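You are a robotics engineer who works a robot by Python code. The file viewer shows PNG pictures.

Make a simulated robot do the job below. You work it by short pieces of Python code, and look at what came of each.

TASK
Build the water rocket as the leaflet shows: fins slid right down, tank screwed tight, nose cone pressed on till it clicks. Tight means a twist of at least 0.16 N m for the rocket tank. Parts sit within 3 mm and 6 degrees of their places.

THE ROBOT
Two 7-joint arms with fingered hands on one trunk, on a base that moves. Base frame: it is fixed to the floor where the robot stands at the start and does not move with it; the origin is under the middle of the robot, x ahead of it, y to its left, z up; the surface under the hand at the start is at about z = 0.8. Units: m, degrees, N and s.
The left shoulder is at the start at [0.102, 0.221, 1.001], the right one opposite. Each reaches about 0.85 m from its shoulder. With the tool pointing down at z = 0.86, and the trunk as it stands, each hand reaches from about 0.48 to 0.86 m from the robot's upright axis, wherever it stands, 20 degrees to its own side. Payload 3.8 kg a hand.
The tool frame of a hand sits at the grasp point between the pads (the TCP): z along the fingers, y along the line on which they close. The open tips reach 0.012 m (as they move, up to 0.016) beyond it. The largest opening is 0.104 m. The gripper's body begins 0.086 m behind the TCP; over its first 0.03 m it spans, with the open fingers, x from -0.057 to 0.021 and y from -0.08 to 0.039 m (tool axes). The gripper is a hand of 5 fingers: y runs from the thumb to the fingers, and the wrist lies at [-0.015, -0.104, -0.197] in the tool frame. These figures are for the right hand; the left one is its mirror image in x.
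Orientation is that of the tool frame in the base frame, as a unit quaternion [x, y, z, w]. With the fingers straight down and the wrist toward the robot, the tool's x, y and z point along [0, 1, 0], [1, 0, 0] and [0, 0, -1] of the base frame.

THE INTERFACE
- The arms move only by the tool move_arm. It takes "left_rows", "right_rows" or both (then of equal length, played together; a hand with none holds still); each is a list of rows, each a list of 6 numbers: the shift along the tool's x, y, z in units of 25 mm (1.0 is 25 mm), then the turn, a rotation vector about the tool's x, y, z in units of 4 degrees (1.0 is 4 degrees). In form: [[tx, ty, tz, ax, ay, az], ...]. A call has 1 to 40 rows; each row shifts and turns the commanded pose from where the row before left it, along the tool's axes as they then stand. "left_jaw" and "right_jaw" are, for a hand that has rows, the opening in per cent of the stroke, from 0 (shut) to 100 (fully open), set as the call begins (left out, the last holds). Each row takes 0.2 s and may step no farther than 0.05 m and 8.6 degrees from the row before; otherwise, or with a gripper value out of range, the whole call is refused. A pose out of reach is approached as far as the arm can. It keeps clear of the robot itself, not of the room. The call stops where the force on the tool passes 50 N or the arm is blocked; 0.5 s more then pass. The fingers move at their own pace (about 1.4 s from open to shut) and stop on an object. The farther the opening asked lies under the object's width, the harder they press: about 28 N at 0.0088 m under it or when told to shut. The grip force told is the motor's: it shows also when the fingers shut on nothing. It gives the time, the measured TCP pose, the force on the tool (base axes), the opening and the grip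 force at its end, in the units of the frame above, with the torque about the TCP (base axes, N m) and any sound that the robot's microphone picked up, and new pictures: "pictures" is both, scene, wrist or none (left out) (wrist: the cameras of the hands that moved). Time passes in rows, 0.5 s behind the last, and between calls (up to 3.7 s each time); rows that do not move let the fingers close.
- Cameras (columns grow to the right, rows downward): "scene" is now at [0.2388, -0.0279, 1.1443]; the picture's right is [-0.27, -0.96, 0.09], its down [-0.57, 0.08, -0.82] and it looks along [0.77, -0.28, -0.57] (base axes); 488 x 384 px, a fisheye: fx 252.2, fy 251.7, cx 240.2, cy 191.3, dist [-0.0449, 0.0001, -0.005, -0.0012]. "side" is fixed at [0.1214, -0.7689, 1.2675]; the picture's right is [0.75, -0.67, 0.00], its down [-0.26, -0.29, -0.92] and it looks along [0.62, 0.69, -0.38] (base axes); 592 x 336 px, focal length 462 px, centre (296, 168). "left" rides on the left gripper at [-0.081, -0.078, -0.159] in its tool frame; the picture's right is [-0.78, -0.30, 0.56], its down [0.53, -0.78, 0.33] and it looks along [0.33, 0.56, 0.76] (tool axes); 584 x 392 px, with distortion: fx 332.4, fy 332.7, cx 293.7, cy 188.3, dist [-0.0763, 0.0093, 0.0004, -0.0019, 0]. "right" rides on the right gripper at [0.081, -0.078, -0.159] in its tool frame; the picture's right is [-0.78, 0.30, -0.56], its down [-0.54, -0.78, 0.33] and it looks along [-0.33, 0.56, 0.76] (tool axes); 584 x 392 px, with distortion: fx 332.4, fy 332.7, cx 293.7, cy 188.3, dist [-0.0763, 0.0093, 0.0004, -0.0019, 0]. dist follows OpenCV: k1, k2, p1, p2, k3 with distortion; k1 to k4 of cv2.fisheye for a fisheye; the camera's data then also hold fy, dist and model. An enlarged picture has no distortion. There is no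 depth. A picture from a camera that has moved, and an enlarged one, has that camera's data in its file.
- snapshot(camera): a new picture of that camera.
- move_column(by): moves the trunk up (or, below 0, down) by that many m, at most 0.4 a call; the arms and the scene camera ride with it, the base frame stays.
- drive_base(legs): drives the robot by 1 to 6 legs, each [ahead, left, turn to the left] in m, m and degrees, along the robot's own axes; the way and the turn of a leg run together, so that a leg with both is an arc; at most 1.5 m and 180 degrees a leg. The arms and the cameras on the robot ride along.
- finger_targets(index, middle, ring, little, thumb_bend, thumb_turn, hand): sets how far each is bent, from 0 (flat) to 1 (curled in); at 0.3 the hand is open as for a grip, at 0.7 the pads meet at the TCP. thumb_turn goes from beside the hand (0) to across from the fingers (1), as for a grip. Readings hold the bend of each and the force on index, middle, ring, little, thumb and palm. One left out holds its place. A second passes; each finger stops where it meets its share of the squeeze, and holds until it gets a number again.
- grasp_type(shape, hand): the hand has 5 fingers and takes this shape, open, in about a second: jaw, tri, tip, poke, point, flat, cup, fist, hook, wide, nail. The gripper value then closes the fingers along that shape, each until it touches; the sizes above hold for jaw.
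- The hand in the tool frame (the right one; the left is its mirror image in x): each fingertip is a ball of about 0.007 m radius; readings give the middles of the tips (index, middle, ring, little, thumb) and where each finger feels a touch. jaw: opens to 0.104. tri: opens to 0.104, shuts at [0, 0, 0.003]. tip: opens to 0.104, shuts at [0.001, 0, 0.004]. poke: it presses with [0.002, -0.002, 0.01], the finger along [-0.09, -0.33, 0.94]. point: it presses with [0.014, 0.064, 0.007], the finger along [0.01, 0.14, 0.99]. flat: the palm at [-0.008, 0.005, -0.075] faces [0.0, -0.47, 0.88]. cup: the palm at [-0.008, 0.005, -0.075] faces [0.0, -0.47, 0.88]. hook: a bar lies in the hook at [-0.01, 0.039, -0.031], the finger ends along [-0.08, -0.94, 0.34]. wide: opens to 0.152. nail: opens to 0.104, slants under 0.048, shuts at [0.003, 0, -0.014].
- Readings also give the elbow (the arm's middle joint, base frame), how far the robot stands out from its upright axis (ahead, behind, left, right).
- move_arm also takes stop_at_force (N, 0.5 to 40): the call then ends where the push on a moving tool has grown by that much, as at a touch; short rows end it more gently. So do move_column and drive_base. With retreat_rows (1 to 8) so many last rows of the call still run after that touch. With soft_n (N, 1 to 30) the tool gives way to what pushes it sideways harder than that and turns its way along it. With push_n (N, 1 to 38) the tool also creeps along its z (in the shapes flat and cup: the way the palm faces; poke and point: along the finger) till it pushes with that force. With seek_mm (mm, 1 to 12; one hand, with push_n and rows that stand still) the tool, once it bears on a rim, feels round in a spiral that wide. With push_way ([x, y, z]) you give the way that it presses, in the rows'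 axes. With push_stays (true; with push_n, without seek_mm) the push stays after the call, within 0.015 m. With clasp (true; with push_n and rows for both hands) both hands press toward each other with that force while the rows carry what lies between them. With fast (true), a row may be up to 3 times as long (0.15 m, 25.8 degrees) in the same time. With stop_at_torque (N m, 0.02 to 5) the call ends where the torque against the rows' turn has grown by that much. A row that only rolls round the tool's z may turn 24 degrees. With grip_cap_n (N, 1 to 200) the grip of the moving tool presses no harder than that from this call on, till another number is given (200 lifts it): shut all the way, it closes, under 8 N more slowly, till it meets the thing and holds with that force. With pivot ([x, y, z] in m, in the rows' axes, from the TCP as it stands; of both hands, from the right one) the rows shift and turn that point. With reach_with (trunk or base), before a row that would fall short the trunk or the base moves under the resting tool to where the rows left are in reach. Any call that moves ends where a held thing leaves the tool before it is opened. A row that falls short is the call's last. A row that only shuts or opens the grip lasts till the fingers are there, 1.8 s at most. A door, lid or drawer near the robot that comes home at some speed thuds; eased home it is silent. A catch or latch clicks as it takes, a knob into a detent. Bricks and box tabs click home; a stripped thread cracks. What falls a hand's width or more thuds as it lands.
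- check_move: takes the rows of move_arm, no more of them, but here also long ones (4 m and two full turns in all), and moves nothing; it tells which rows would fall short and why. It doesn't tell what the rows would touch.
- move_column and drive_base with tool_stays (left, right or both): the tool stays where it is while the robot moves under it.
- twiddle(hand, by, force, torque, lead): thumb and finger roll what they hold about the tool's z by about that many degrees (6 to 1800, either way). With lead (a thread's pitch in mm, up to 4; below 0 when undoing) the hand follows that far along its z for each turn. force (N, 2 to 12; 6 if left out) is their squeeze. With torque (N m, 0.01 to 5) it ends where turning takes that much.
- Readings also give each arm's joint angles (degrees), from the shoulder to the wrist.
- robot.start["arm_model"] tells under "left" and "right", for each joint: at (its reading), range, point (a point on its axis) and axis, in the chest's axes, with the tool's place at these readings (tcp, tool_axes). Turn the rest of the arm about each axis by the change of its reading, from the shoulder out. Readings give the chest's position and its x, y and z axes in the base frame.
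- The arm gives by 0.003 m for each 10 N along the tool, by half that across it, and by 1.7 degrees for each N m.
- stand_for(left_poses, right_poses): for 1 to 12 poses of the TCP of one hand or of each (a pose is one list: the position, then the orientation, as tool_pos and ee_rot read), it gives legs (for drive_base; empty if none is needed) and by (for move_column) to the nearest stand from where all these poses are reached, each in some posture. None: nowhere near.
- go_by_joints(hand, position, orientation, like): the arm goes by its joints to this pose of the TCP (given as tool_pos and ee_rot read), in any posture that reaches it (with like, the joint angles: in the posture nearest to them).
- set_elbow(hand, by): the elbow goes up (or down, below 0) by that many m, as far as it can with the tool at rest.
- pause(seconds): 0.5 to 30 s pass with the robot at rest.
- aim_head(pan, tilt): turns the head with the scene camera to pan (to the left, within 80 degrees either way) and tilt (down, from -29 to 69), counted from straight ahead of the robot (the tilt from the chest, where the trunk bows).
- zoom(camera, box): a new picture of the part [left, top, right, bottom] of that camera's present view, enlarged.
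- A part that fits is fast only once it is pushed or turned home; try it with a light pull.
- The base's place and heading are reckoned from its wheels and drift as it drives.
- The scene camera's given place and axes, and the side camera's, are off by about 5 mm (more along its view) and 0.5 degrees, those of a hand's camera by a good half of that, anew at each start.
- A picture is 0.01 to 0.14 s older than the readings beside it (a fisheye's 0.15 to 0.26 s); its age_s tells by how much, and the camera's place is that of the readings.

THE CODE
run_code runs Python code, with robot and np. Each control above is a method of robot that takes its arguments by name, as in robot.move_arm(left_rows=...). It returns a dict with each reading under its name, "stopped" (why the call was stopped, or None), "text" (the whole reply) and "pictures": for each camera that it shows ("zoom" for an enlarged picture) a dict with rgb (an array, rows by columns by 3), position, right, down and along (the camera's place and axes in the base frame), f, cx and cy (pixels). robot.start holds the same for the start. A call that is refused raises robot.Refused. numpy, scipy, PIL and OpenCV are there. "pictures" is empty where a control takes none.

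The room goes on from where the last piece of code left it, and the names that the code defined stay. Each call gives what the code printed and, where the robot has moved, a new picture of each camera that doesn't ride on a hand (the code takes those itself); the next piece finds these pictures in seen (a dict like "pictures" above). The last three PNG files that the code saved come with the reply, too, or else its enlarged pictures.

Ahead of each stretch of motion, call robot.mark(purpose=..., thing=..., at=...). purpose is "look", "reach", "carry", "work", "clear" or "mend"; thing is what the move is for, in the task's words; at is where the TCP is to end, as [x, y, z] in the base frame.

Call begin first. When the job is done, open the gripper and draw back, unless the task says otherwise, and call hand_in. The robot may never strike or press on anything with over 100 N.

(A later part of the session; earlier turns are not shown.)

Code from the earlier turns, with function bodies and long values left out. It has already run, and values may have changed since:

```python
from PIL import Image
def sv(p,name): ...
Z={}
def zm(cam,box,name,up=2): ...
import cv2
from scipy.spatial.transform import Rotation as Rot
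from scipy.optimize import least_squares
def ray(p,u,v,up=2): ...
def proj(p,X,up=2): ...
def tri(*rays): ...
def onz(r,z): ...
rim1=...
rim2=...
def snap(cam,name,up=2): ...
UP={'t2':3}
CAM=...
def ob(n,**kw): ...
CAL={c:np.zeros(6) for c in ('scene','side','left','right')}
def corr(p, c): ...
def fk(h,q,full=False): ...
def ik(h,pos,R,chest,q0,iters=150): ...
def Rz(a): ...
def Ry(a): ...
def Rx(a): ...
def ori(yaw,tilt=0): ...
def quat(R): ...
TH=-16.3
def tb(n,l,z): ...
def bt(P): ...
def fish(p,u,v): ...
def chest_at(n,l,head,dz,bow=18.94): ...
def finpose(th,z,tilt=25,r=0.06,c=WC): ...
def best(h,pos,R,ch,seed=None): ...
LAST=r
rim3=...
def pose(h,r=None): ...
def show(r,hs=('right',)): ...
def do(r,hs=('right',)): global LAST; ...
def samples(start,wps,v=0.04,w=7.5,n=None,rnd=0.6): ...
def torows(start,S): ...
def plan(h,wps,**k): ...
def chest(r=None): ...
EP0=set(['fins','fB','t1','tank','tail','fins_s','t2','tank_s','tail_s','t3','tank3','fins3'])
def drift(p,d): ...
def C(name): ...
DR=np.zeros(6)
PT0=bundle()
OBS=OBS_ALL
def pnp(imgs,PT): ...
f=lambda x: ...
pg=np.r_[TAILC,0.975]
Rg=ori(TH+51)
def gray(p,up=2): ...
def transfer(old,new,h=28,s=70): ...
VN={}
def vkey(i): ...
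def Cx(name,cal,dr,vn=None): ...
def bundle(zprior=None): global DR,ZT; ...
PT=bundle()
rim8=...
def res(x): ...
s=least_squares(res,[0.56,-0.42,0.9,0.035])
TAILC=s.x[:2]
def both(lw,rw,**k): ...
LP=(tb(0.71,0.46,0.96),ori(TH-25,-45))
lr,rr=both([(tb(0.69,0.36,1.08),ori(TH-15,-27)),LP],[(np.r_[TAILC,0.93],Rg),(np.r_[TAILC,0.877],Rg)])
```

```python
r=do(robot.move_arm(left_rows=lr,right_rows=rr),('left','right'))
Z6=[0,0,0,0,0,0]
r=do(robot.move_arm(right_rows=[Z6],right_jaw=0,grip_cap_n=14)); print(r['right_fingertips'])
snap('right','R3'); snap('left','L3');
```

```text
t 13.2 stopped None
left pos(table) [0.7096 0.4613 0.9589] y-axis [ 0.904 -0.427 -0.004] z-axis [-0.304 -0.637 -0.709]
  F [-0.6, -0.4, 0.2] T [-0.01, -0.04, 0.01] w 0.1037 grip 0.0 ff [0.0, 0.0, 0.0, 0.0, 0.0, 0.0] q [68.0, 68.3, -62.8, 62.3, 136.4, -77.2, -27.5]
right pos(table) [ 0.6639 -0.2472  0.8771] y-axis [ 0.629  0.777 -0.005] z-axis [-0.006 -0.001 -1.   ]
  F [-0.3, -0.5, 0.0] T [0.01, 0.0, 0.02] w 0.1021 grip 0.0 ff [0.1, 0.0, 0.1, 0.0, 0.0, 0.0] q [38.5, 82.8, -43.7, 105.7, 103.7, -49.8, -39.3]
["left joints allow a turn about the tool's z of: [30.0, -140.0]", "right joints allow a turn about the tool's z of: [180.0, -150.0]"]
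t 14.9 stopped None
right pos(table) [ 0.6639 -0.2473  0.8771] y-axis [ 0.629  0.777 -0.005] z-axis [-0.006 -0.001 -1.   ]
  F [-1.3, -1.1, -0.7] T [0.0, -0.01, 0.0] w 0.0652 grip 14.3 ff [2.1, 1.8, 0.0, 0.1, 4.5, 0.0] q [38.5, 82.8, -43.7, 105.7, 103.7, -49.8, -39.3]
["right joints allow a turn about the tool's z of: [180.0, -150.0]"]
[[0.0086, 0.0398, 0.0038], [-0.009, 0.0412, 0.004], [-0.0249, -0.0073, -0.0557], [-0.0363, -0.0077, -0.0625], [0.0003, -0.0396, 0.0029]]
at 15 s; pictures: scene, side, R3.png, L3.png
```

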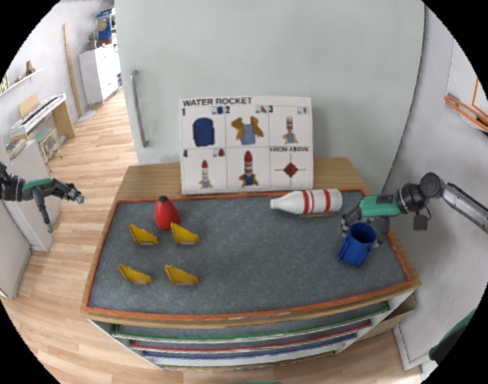

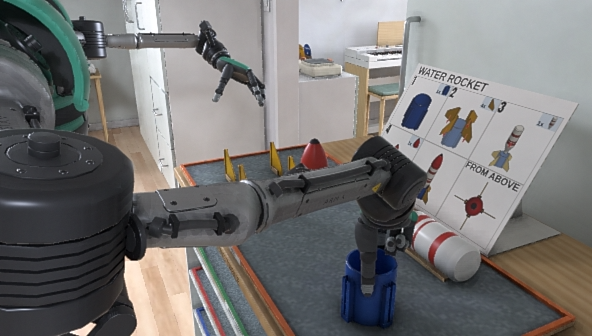

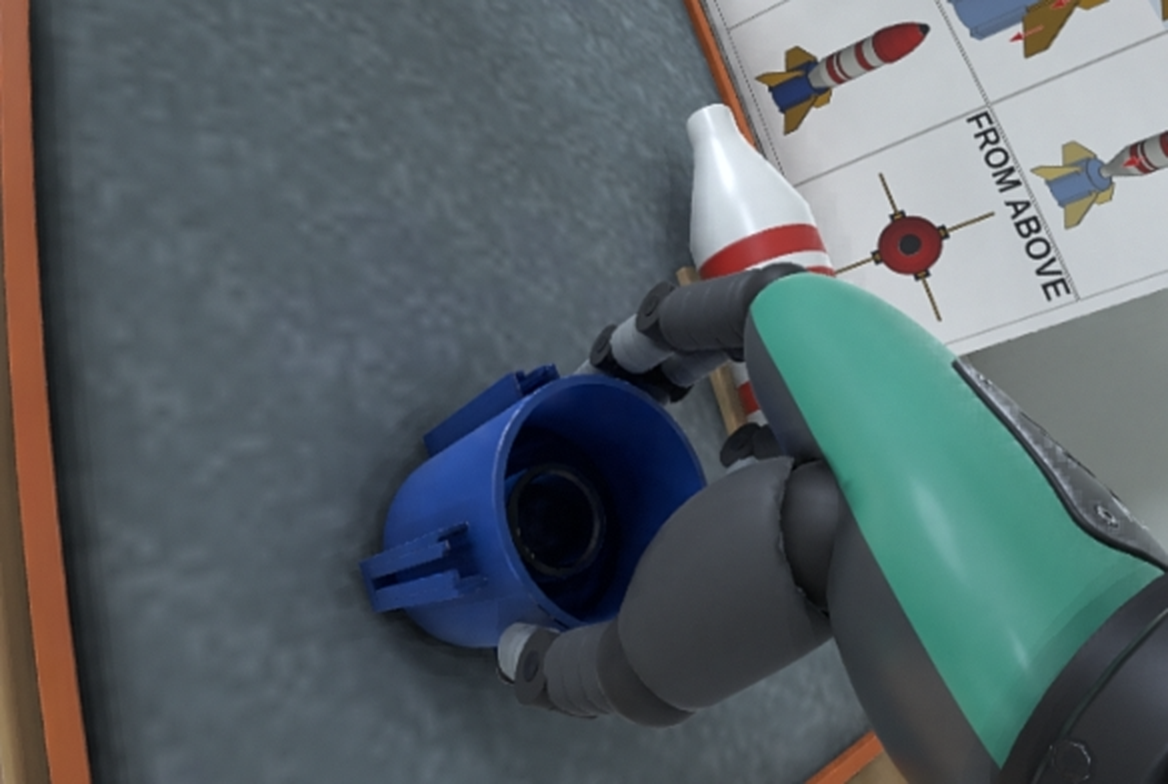

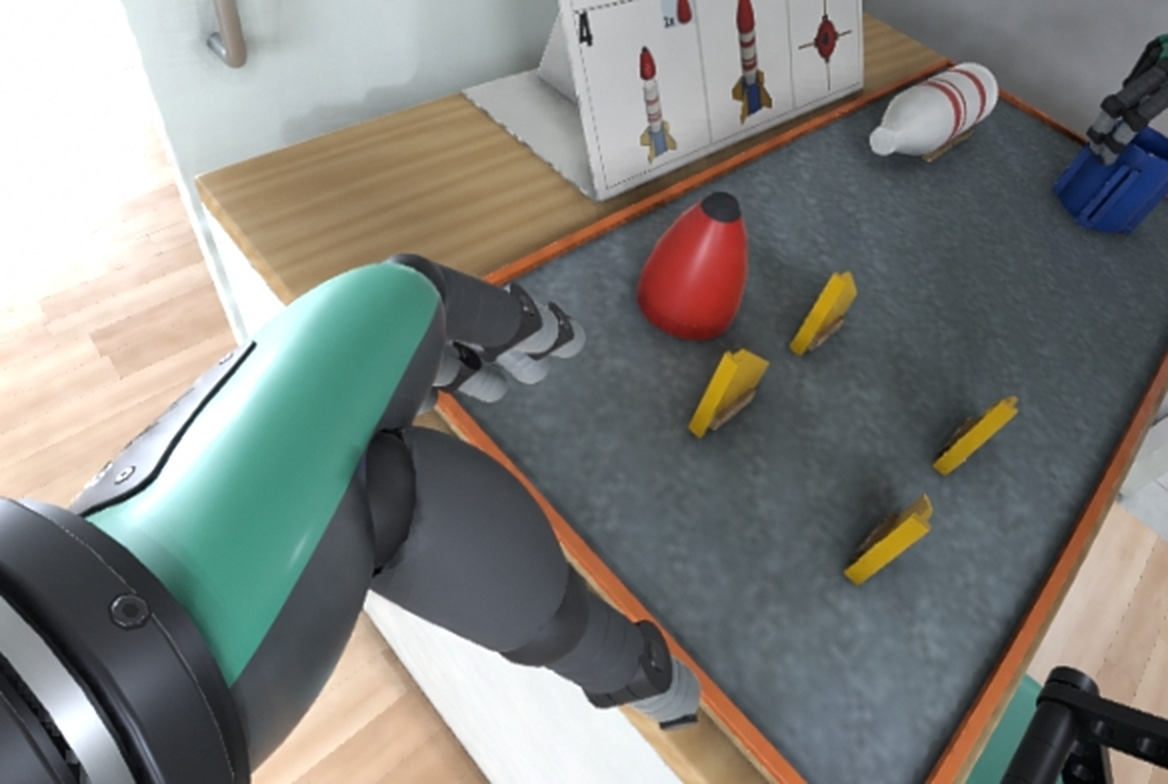

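```python
def applyrows(st,rows):
    p,R=st
    for a in rows:
        p=p+R@np.array(a[:3])*0.025; R=R@Rot.from_rotvec(np.radians(np.array(a[3:])*4)).as_matrix()
    return p,R
CMD={'right':applyrows((pg,Rg),rr),'left':LP}
def plan(h,wps,**k): st=CMD[h]; return torows(st,samples(st,wps,**k))
def cmp(h):
    p,R=pose(h); print('  read-cmd mm',np.round(1000*bt(p-CMD[h][0]),1),'deg',np.round(np.degrees(bt(Rot.from_matrix(R@CMD[h][1].T).as_rotvec())),2))
def mv(h,rows,jaw=None,**k):
    kw={h+'_rows':rows}
    if jaw is not None: kw[h+'_jaw']=jaw
    r=do(robot.move_arm(**kw,**k),(h,))
    CMD[h]=applyrows(CMD[h],rows); cmp(h)
    if r['stopped'] or 'push_n' in k or 'soft_n' in k: CMD[h]=pose(h)
    return r
cmp('right')
WC=np.array([0.68,-0.01])
p0,R0=CMD['right']; R1=Rz(-6)@R0; p1=tb(*WC,p0[2])
robot.mark(purpose='carry',thing='tail piece',at=list(p1))
up=np.array([0,0,1.])
rows=plan('right',[(p0+0.03*up,R0,0.02),(p1+0.03*up,R1),(p1+0.004*up,R1,0.015)])
r=mv('right',rows)
r=mv('right',plan('right',[(p1-0.003*up,R1,0.003)]),stop_at_force=2.5)
```

```text
read-cmd mm [-1.  -0.2  0.1] deg [-0.34  0.07  0.19]
t 17.6 stopped None
right pos(table) [ 0.6801 -0.0092  0.8815] y-axis [0.709 0.705 0.005] z-axis [-0.002  0.009 -1.   ]
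  F [0.1, 0.5, -0.8] T [-0.04, 0.0, -0.02] w 0.0642 grip 14.1 ff [7.0, 6.2, 0.0, 0.1, 13.4, 0.0] q [51.1, 49.4, -54.3, 115.3, 57.3, -63.3, 11.7]
["right joints allow a turn about the tool's z of: [80.0, -180.0]"]
  read-cmd mm [0.1 0.8 0.5] deg [ 0.18 -0.15  0.04]
t 18.9 stopped stopped in row 4 (right hand): the force on the tool changed by as much as was asked; the commanded pose now lies on the row's line, as far along as the tool got
right pos(table) [ 0.6803 -0.0095  0.8779] y-axis [0.709 0.705 0.002] z-axis [-0.004  0.007 -1.   ]
  F [-0.4, -0.1, -0.6] T [0.02, 0.03, -0.03] w 0.0642 grip 14.4 ff [7.0, 6.4, 0.0, 0.1, 13.6, 0.1] q [50.8, 49.2, -54.5, 115.0, 57.0, -63.0, 11.5]
["right joints allow a turn about the tool's z of: [80.0, -180.0]", "stopped in row 4 (right hand): the force on the tool changed by as much as was asked; the commanded pose now lies on the row's line, as far along as the tool got"]
  read-cmd mm [0.3 0.5 3.9] deg [ 0.1  -0.01  0.04]
at 19 s; pictures: scene, side
```

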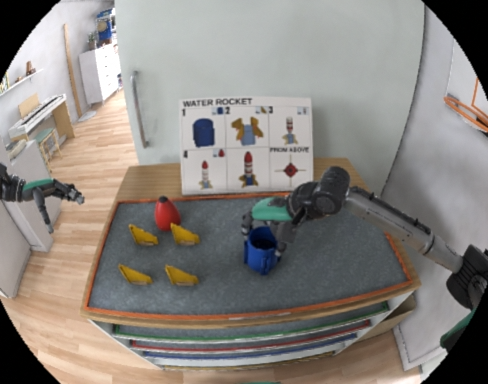

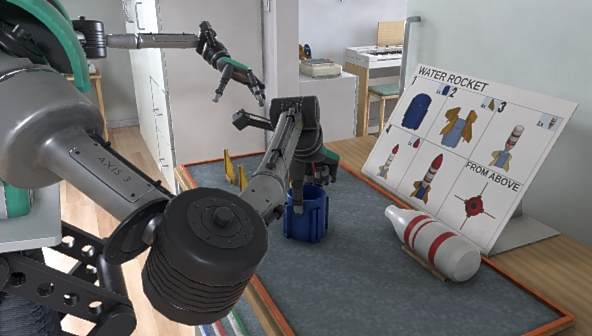

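```python
def mv(h,rows,jaw=None,**k):
    kw={h+'_rows':rows}
    if jaw is not None: kw[h+'_jaw']=jaw
    r=do(robot.move_arm(**kw,**k),(h,))
    if r['stopped']:
        fine=[]; st=CMD[h]
        for a in rows:
            fine+=[applyrows(st,[np.array(a)*t]) for t in np.linspace(0,1,21)]; st=fine[-1]
        p,R=pose(h); CMD[h]=min(fine,key=lambda s:np.linalg.norm(s[0]-p)+0.1*Rot.from_matrix(s[1].T@R).magnitude())
    else: CMD[h]=applyrows(CMD[h],rows)
    cmp(h); return r
def show(r,hs=('right',)):
    print('t',r.get('clock'),'stopped',r['stopped'])
    for h in hs:
        p,R=pose(h,r); Rt=Rz(-TH)@R
        print(h,'pos(table)',bt(p),'y-axis',np.round(Rt[:,1],3),'z-axis',np.round(Rt[:,2],3))
        print('  F',np.round(bt(r[h+'_wrist_force']),1),'T',np.round(bt(r[h+'_wrist_torque']),2),'w',r[h+'_width'],'grip',r[h+'_grasp_force'],'ff',r[h+'_finger forces'],'q',np.round(r[h+'_joint angles']))
    known=('clock','left_','right_','trunk','robot x','stands','chest','head','stopped in','left joints','right joints')
    ex=[l for l in r['text'].split('\n') if not l.startswith(known)]
    if ex: print(ex)
CMD['right']=(np.r_[p1[:2],0.8777],R1)
robot.mark(purpose='clear',thing='tail piece',at=list(p1+0.045*up))
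r=mv('right',[Z6]+plan('right',[(p1+0.045*up,R1,0.02)]),jaw=88)
snap('right','R4'); zm('right',[170,170,340,350],'t9')
FS,FH,TILT=0.026,0.043,25
RF=ori(TH,TILT)
def fin_grasp(k): a=bt(PT[k+'_top']); return tb(a[0],a[1]-FS,ZT+FH)
g=fin_grasp('B')
robot.mark(purpose='reach',thing='fin',at=list(g))
r=mv('right',plan('right',[(tb(0.645,0.11,0.93),ori(TH+12,18)),(g+0.045*up,RF,0.03)]),jaw=30); print(r['right_fingertips'])
snap('right','R5'); snap('left','L5');
```

```text
t 21.4 stopped None
right pos(table) [ 0.6792 -0.0092  0.9207] y-axis [0.709 0.705 0.005] z-axis [-0.002  0.009 -1.   ]
  F [-0.2 -0.1  0.3] T [0.01 0.01 0.05] w 0.0931 grip 0.2 ff [0.0, 0.1, 0.0, 0.0, 0.0, 0.1] q [ 55.  49. -52. 117.  61. -68.  12.]
  read-cmd mm [-0.8  0.8 -1.3] deg [ 0.18 -0.15  0.04]
t 23.6 stopped None
right pos(table) [0.6255 0.1746 0.8972] y-axis [ 1.    -0.003 -0.003] z-axis [-0.001  0.424 -0.906]
  F [0.8 0.  0.2] T [ 0.01  0.   -0.01] w 0.031 grip 0.0 ff [0.0, 0.0, 0.0, 0.0, 0.0, 0.0] q [ 44.  20. -62. 119.  16. -83.  82.]
  read-cmd mm [-0.1  0.3 -0.2] deg [ 0.07  0.16 -0.16]
[[0.0093, 0.022, 0.0042], [-0.0087, 0.0223, 0.0039], [-0.0249, -0.0076, -0.056], [-0.036, -0.0082, -0.0618], [0.0001, -0.024, 0.0041]]
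at 24 s; pictures: scene, side, t9.png, R5.png, L5.png
```

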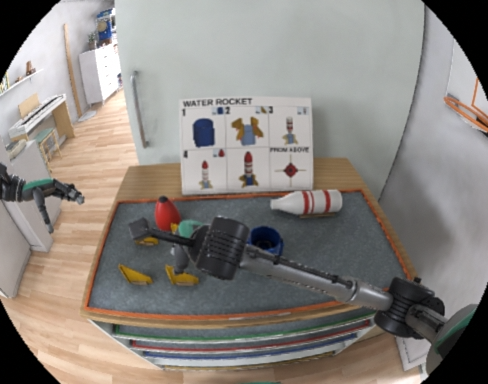

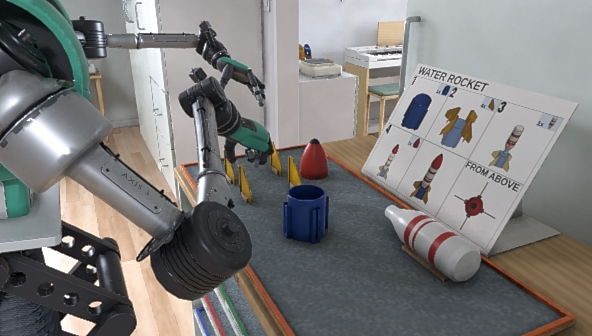

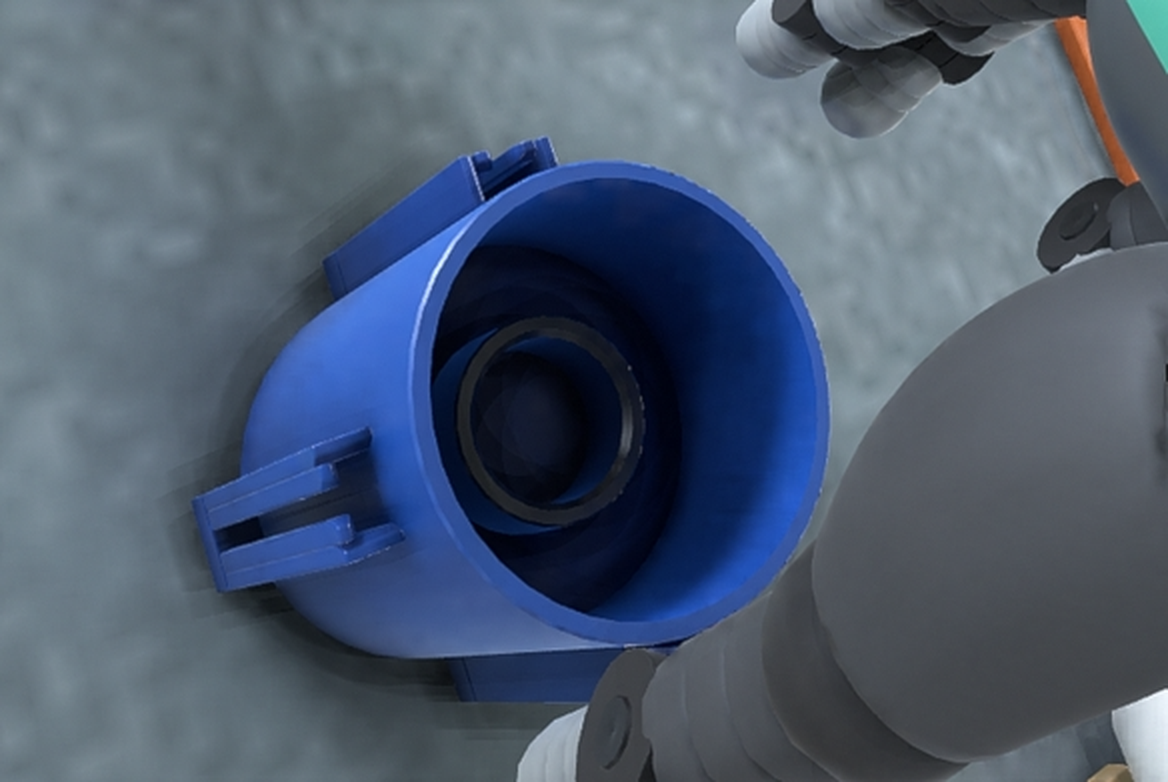

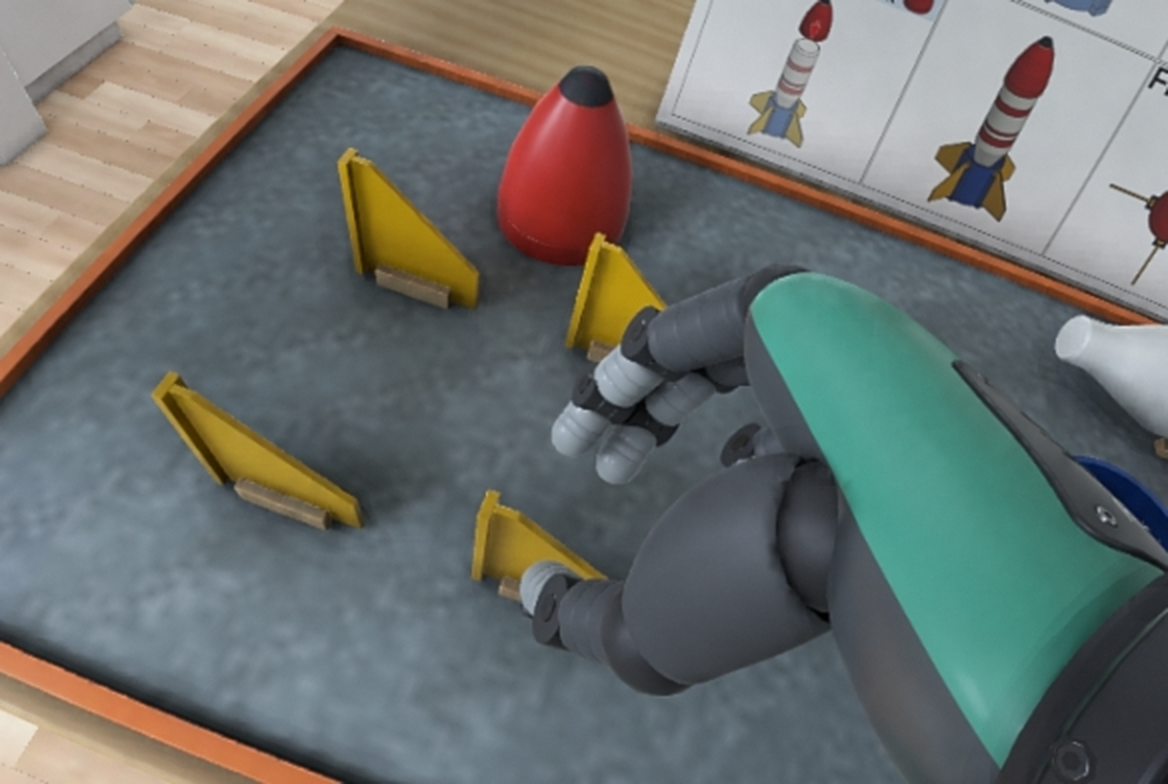

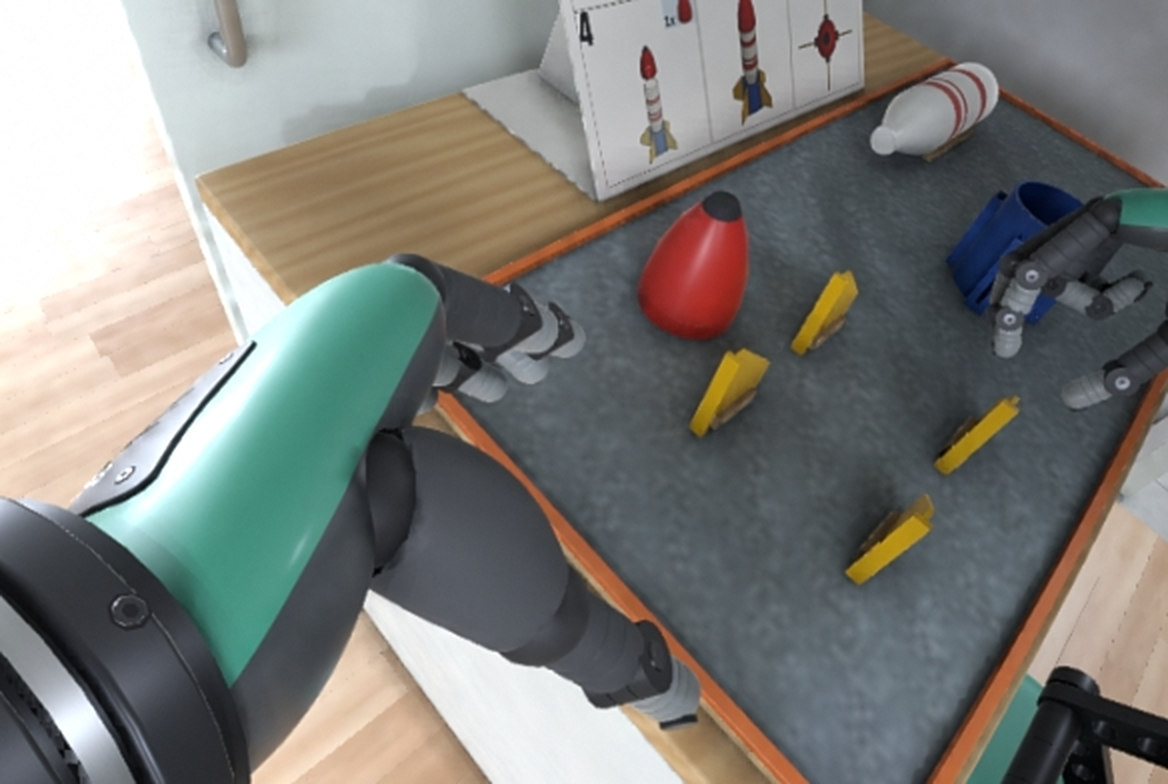

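```python
from PIL import ImageDraw
def zv(cam,box,name,up=2):
    CAM[name]=cam; UP[name]=up; return zm(cam,box,name,up)
def overlay(name,points=(),lines=(),out=None):
    up=UP.get(name,2); p=C(name)
    im=Image.fromarray(np.asarray(p['rgb']).astype('uint8')); im=im.resize((im.width*up,im.height*up),Image.LANCZOS); d=ImageDraw.Draw(im)
    for X in points:
        u,v=proj(p,X,up)[0]; d.line([u-4,v,u+4,v],fill=(255,0,0)); d.line([u,v-4,u,v+4],fill=(255,0,0))
    for L in lines:
        d.line([tuple(a) for a in proj(p,np.array(L),up)],fill=(0,255,0))
    im.save((out or name)+'.png')
def tips(h='right',r=None):
    r=r or LAST; p,R=pose(h,r); return [p+R@np.array(t) for t in r[h+'_fingertips']]
zv('right',[70,60,340,310],'r5a'); zv('right',[215,190,345,320],'r5b'); zv('left',[410,130,580,300],'l5')
FP=[PT[k] for k in PT if k[0] in 'ABCD']+tips()
for n in ('r5a','r5b','l5'): overlay(n,FP)
```

```text
at 24 s; pictures: r5a.png, r5b.png, l5.png
```

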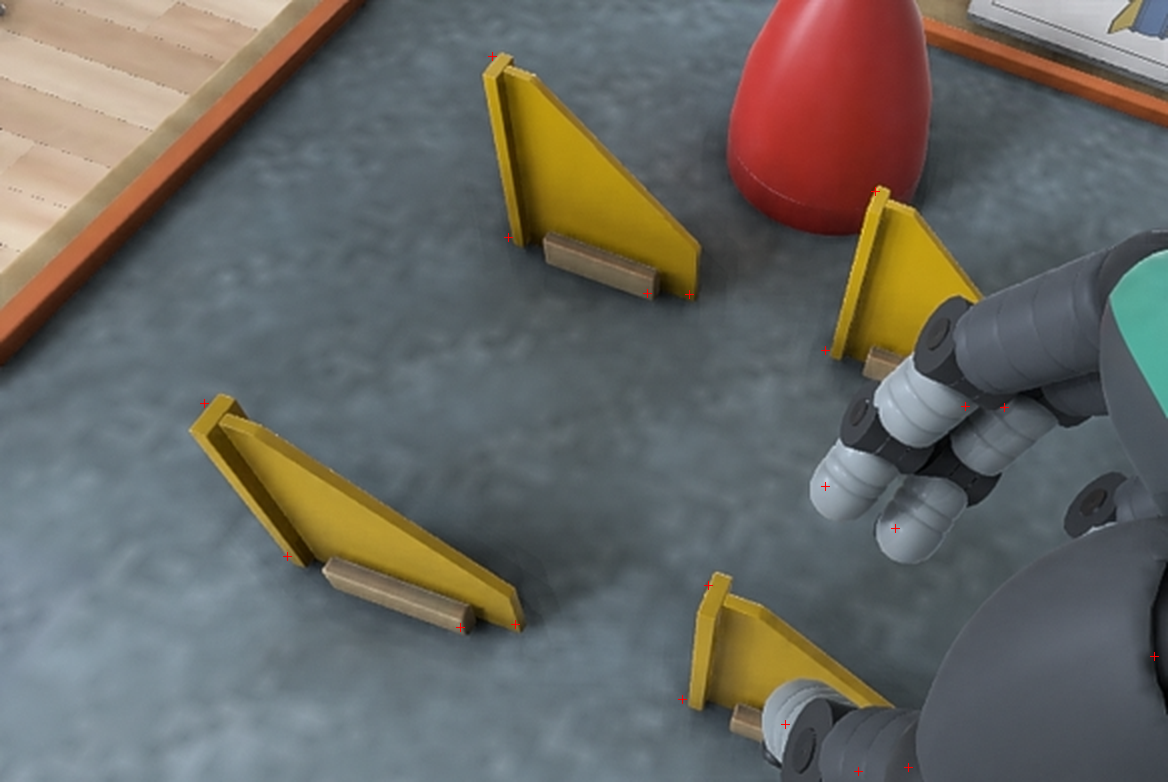

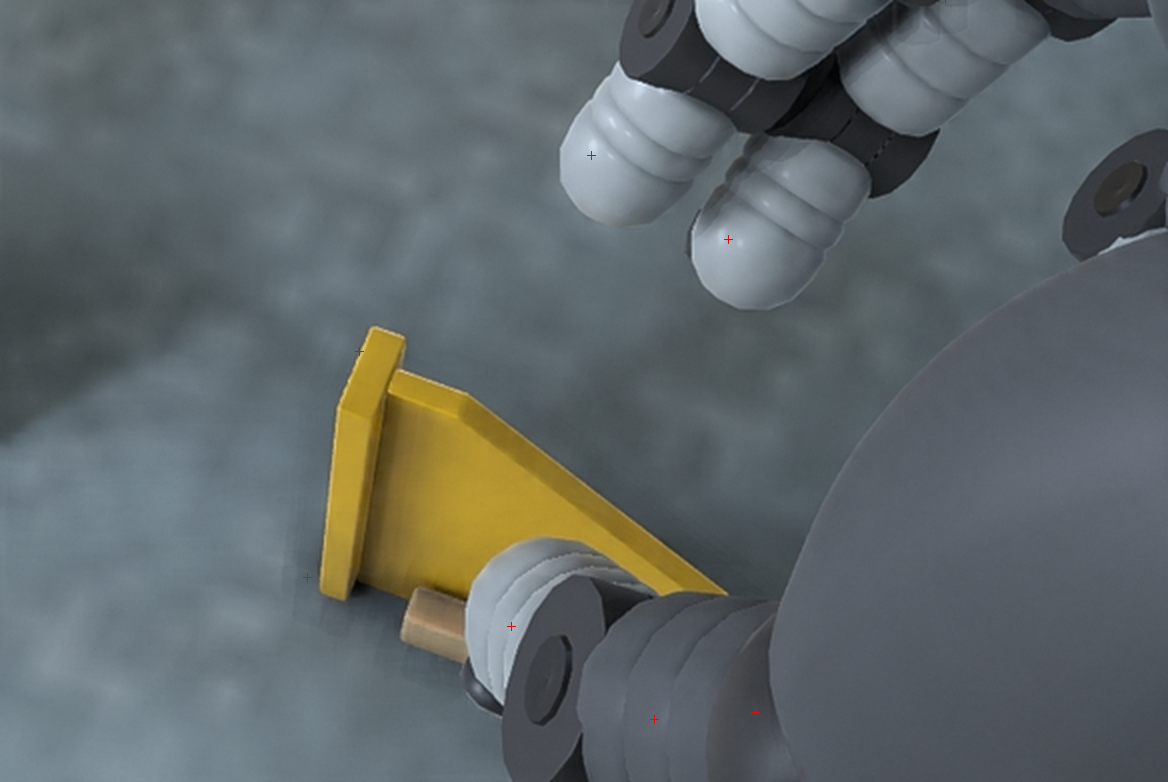

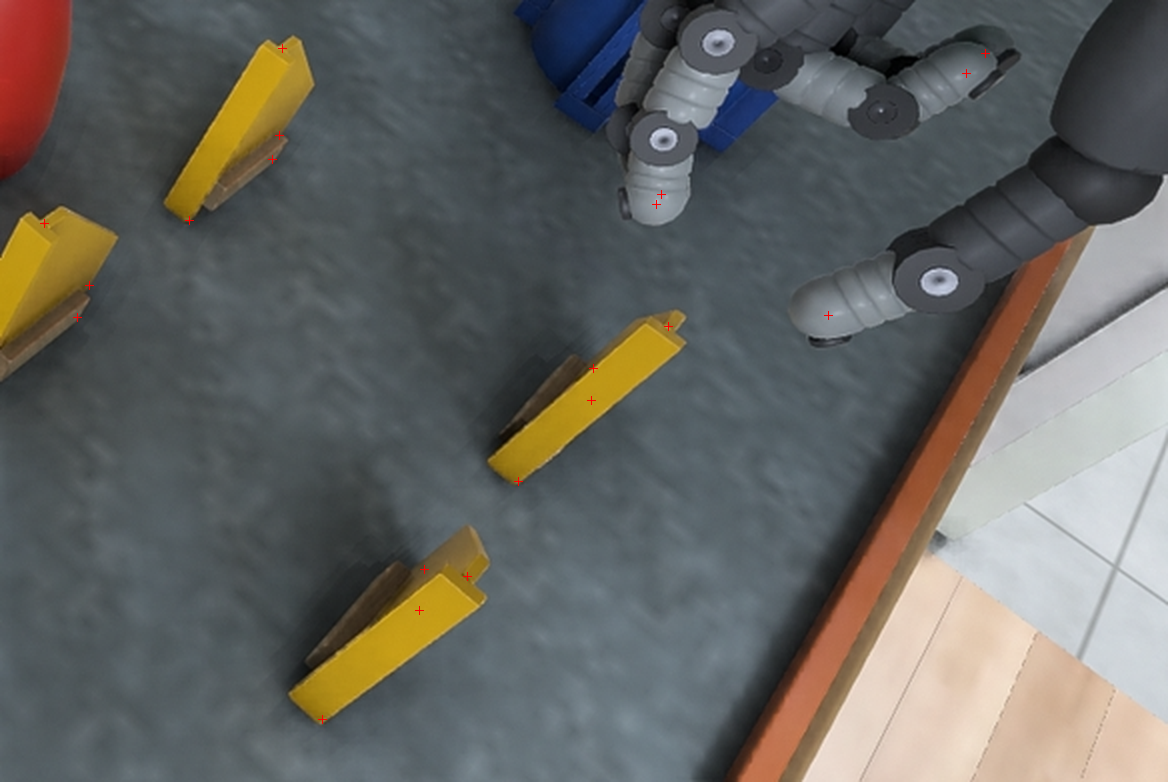

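```python
for n,u in {'A_top':(214,415),'C_top':(499,65),'D_top':(880,196),'A_rootbot':(298,564),'C_rootbot':(513,242),'D_rootbot':(831,357),'A_tipbot':(520,632),'C_tipbot':(694,301),'A_blk0':(467,635),'C_blk0':(651,301)}.items(): ob(n,r5a=u)
ob('B_top',r5b=(371,371)); ob('B_rootbot',r5b=(320,595))
for n,u in {'A_top':(466,584),'B_top':(668,331),'C_top':(40,224),'D_top':(281,50),'A_rootbot':(320,724),'B_rootbot':(516,485),'D_rootbot':(186,221)}.items(): ob(n,l5=u)
T5=tips()
KNOWN=[('r5b',T5[0],(620,164),6,False),('r5b',T5[1],(755,246),6,False),('l5',T5[0],(656,194),5,True),('l5',T5[4],(822,311),5,True)]
def bundle(zprior=None):
    global DR,ZT
    names=[n for n in OBS if len(OBS[n])>1]; cams=list(CAL)
    X0=np.array([tri(*[ray(C(i),*u,up=UP.get(i,2)) for i,u in OBS[n].items()])[0] for n in names])
    used=sorted(set(i for n in names for i in OBS[n])); vk=sorted(set(vkey(i) for i in used if CAM[i]!='side')); nv=len(vk)
    IDX={i:[k for k,n in enumerate(names) if i in OBS[n]] for i in used}; UV={i:np.array([OBS[names[k]][i] for k in IDX[i]],float) for i in used}
    flat=[k for k,n in enumerate(names) if n.endswith('0') or n.endswith('tipbot')]
    def res(x):
        c={k:x[6*i:6*i+6] for i,k in enumerate(cams)}; zt=x[24]; dr=x[25:31]; V=x[31:31+6*nv].reshape(-1,6); X=x[31+6*nv:].reshape(-1,3); out=[]
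        vn=dict(zip(vk,V))
        for i in used: out.append(((proj(Cx(i,c,dr,vn),X[IDX[i]],UP.get(i,2))-UV[i])/1.5).ravel())
        for i,Xk,u,sg,usev in KNOWN: out.append((proj(Cx(i,c,dr,vn if usev else {}),Xk,UP.get(i,2))[0]-u)/sg)
        out.append((X[flat,2]-zt)/0.0004)
        for k in cams:
            s=(0.003,0.5) if k in('scene','side') else (0.0018,0.3)
            out+=[c[k][:3]/np.array([s[0],s[0],2*s[0]]),c[k][3:]/np.radians(s[1]*0.7)]
        out.append(dr/np.array([0.005,0.005,0.0005,0.001,0.001,0.01]))
        out.append((V/np.array([0.0007]*3+[0.0025]*3)).ravel())
        return np.concatenate(out)
    s=least_squares(res,np.r_[np.concatenate([CAL[k] for k in cams]),0.81,DR,np.zeros(6*nv),X0.ravel()],x_scale=0.001,loss='soft_l1',f_scale=2)
    for i,k in enumerate(cams): CAL[k]=s.x[6*i:6*i+6]; print(k,np.round(CAL[k][:3]*1000,1),np.round(np.degrees(CAL[k][3:]),2))
    DR=s.x[25:31]; ZT=s.x[24]; print('drift',np.round(DR[:3]*1000,1),np.round(np.degrees(DR[3:]),2))
    for k,v in zip(vk,s.x[31:31+6*nv].reshape(-1,6)): VN[k]=v; print('  ',k[0],np.round(v[:3]*1000,1),np.round(np.degrees(v[3:]),2))
    print('table',ZT,'rms',np.sqrt(np.mean(s.fun**2)),np.abs(s.fun).max())
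    for i,Xk,u,sg,usev in KNOWN: print(i,np.round(proj(Cx(i,CAL,DR,VN if usev else {}),Xk,UP.get(i,2))[0]-u))
    return dict(zip(names,s.x[31+6*nv:].reshape(-1,3)))
PT=bundle()
for k,v in PT.items():
    if k[0] in 'ABCDr': print(k,bt(v))
for u in [(337,406),(380,420),(405,336),(373,326),(392,389),(400,369),(463,415),(469,392)]: print(bt(onz(ray(C('r5b'),*u),PT['B_top'][2])))
```

```text
scene [-0.8  3.2 -2.6] [-0.33 -0.02  0.42]
side [1.2 1.3 4.1] [-0.1 -0.1  0.1]
left [-0.2  2.3 -7.7] [-0.18 -0.07 -0.16]
right [-2.9 -3.3  3.4] [-0.25 -0.05  0.16]
drift [-3.   0.7 -0. ] [ 0.   -0.01  0.27]
   left [-0.1  0.5 -0.2] [ 0.04 -0.11 -0.01]
   left [-0.2 -0.1 -0.3] [-0.1  -0.02  0.01]
   left [ 0.3 -0.1  0.3] [-0.02  0.09 -0.07]
   right [ 0.2 -0.1  0.4] [-0.09  0.13  0.02]
   right [ 0.1 -0.  -0.1] [-0.02  0.01  0.  ]
   right [-0.2  0.1 -0.2] [-0.03 -0.11  0.04]
   scene [ 0.1 -0.1 -0.1] [-0.04  0.03 -0.  ]
   scene [-0.1  0.2  0.1] [-0.01 -0.03  0.06]
table 0.8079785942091648 rms 0.6184876677971429 4.196432580405106
r5b [-3. -2.]
r5b [-0. -0.]
l5 [-1.  3.]
l5 [ 6. -2.]
A_top [0.6234 0.3116 0.8796]
A_tipbot [0.6227 0.2522 0.808 ]
B_top [0.6239 0.2018 0.8799]
B_tipbot [0.623  0.1421 0.8081]
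C_top [0.7437 0.3123 0.8795]
C_tipbot [0.7427 0.2528 0.8081]
D_top [0.7438 0.2023 0.8801]
D_tipbot [0.7431 0.1428 0.808 ]
A_rootbot [0.6187 0.3134 0.8089]
B_rootbot [0.6189 0.2035 0.8094]
C_rootbot [0.7388 0.3145 0.8094]
D_rootbot [0.7393 0.2043 0.8091]
A_blk0 [0.6173 0.2645 0.8079]
B_blk0 [0.6177 0.1546 0.8079]
C_blk0 [0.7373 0.2654 0.8079]
D_blk0 [0.738  0.1551 0.8078]
rail1_0 [ 0.8106 -0.1358  0.8079]
rail2_0 [ 0.8111 -0.2454  0.8083]
[0.6192 0.2037 0.8799]
[0.6194 0.1991 0.8799]
[0.6287 0.2    0.8799]
[0.6286 0.2035 0.8799]
[0.6229 0.1992 0.8799]
[0.6252 0.1992 0.8799]
[0.6229 0.1914 0.8799]
[0.6254 0.1917 0.8799]
at 24 s; pictures: none, as the robot has not moved
```

```python
def fin_grasp(k): a=bt(PT[k+'_top']); return tb(a[0]+0.0004,a[1]-FS,ZT+FH)
g=fin_grasp('B')
robot.mark(purpose='reach',thing='fin',at=list(g))
r=mv('right',plan('right',[(g,RF,0.015)]))
r=mv('right',[Z6],jaw=0,grip_cap_n=200); print(r['right_fingertips'])
zv('right',[190,170,350,330],'r6'); zv('left',[440,150,580,280],'l6')
for n in ('r6','l6'): overlay(n,[PT[k] for k in PT if k[0]=='B']+tips())
```

```text
t 25.0 stopped None
right pos(table) [0.6257 0.1754 0.8502] y-axis [ 1.    -0.001 -0.002] z-axis [-0.002  0.423 -0.906]
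  F [ 0.2  0.4 -0.3] T [-0.01 -0.02 -0.03] w 0.031 grip 0.0 ff [0.0, 0.0, 0.0, 0.1, 0.0, 0.0] q [ 41.  22. -65. 116.  12. -76.  83.]
  read-cmd mm [ 1.4 -0.4 -0.8] deg [ 0.06  0.14 -0.07]
t 26.7 stopped None
right pos(table) [0.6257 0.1754 0.8507] y-axis [ 1.    -0.001 -0.002] z-axis [-0.002  0.423 -0.906]
  F [-0.2  0.1 -0.2] T [-0.02  0.    0.01] w 0.0 grip 28.1 ff [3.8, 5.2, 0.1, 0.0, 8.8, 0.0] q [ 41.  22. -65. 116.  12. -76.  83.]
  read-cmd mm [ 1.4 -0.4 -0.3] deg [ 0.06  0.14 -0.07]
[[0.0083, 0.0053, 0.0035], [-0.0087, 0.0049, 0.0043], [-0.0249, -0.0076, -0.056], [-0.036, -0.0082, -0.0618], [0.0002, -0.0085, 0.0028]]
at 27 s; pictures: scene, side, r6.png, l6.png
```

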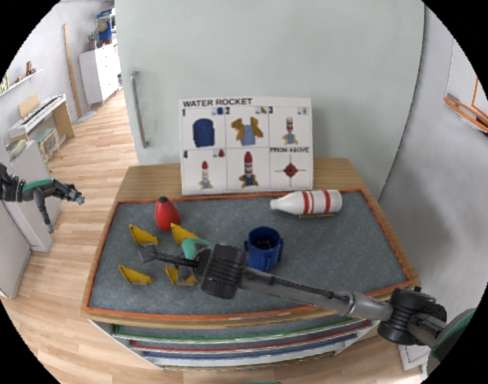

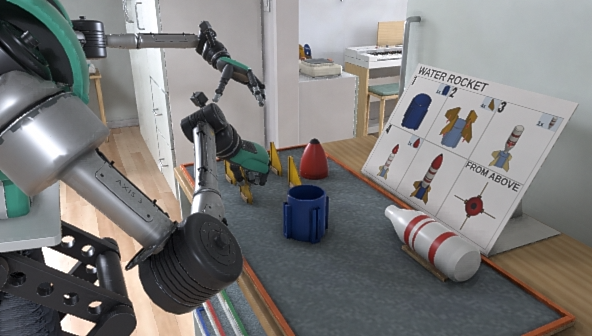

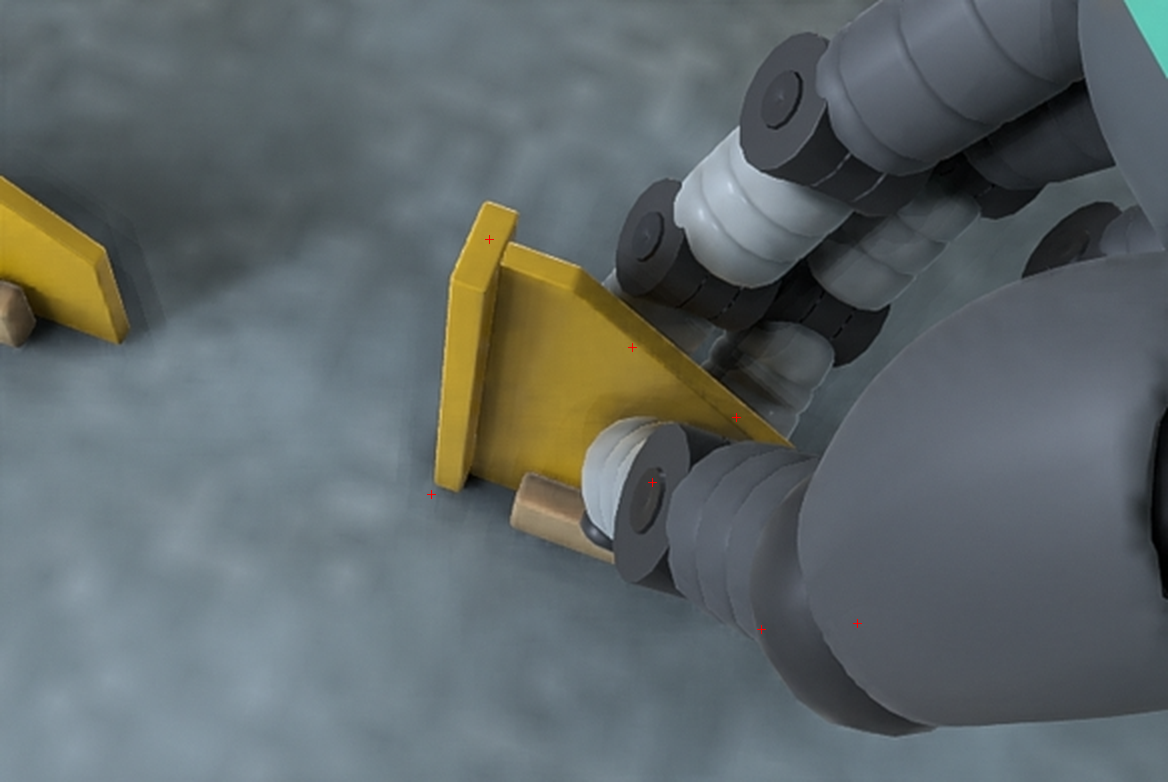

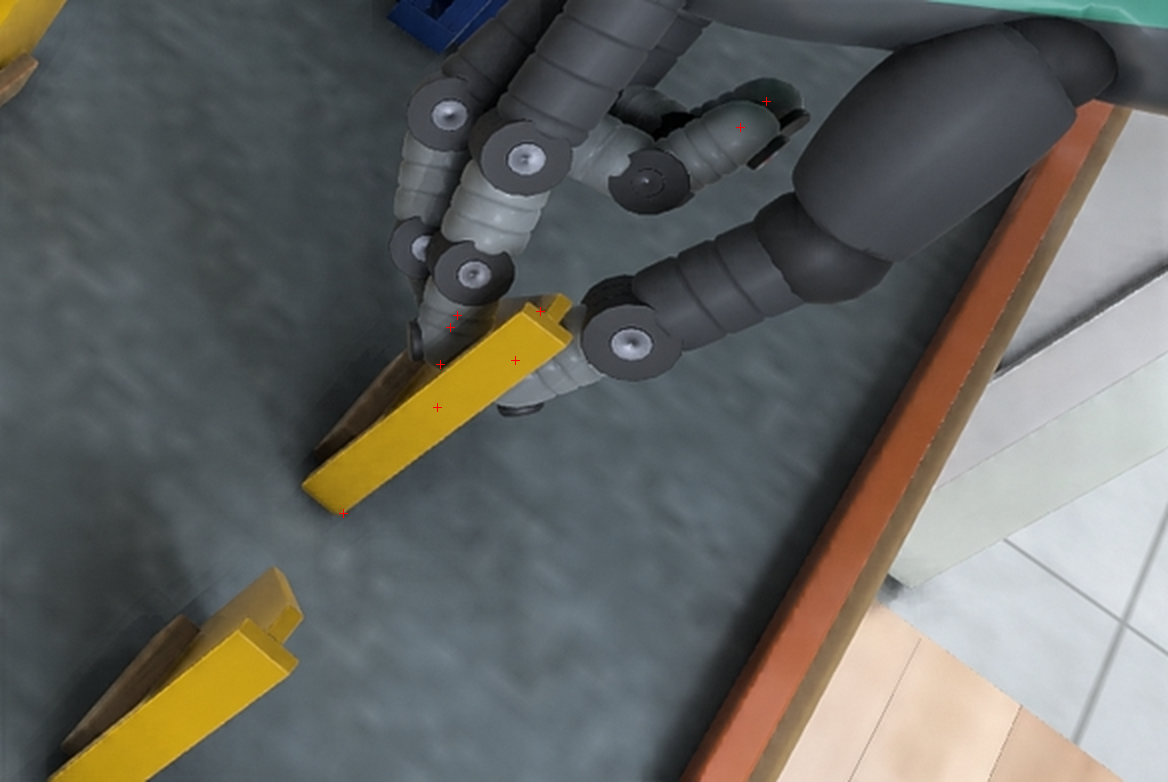

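```python
CAM['t9']='right'
TD=dict(R=0.036,H=0.0845,ro=0.0443,w=0.0082,hs=0.0695)
def tail_lines(c,th,z0=None):
    z0=ZT if z0 is None else z0
    a=np.linspace(0,2*np.pi,60); L=[]
    for rr,h in ((TD['R'],TD['H']),(TD['R']-0.003,TD['H'])): L.append([tb(c[0]+rr*np.cos(t),c[1]+rr*np.sin(t),z0+h) for t in a])
    for k in range(4):
        f=lambda rr,t,h:tb(*(np.r_[c,z0]+Rz(th+90*k)@np.array([rr,t,h])))
        w,ro,hs=TD['w'],TD['ro'],TD['hs']
        L.append([f(0.035,-w,0),f(ro,-w,0),f(ro,w,0),f(0.035,w,0)])
        for s in (-1,1): L.append([f(ro,s*w,0),f(ro,s*w,hs),f(0.035,s*w,hs)])
    return L
zv('side',[268,178,348,248],'s6'); zv('scene',[236,218,292,276],'c6')
for n in ('s6','c6','t9'): overlay(n,lines=tail_lines(WC,0))
```

```text
at 27 s; pictures: s6.png, c6.png, t9.png
```

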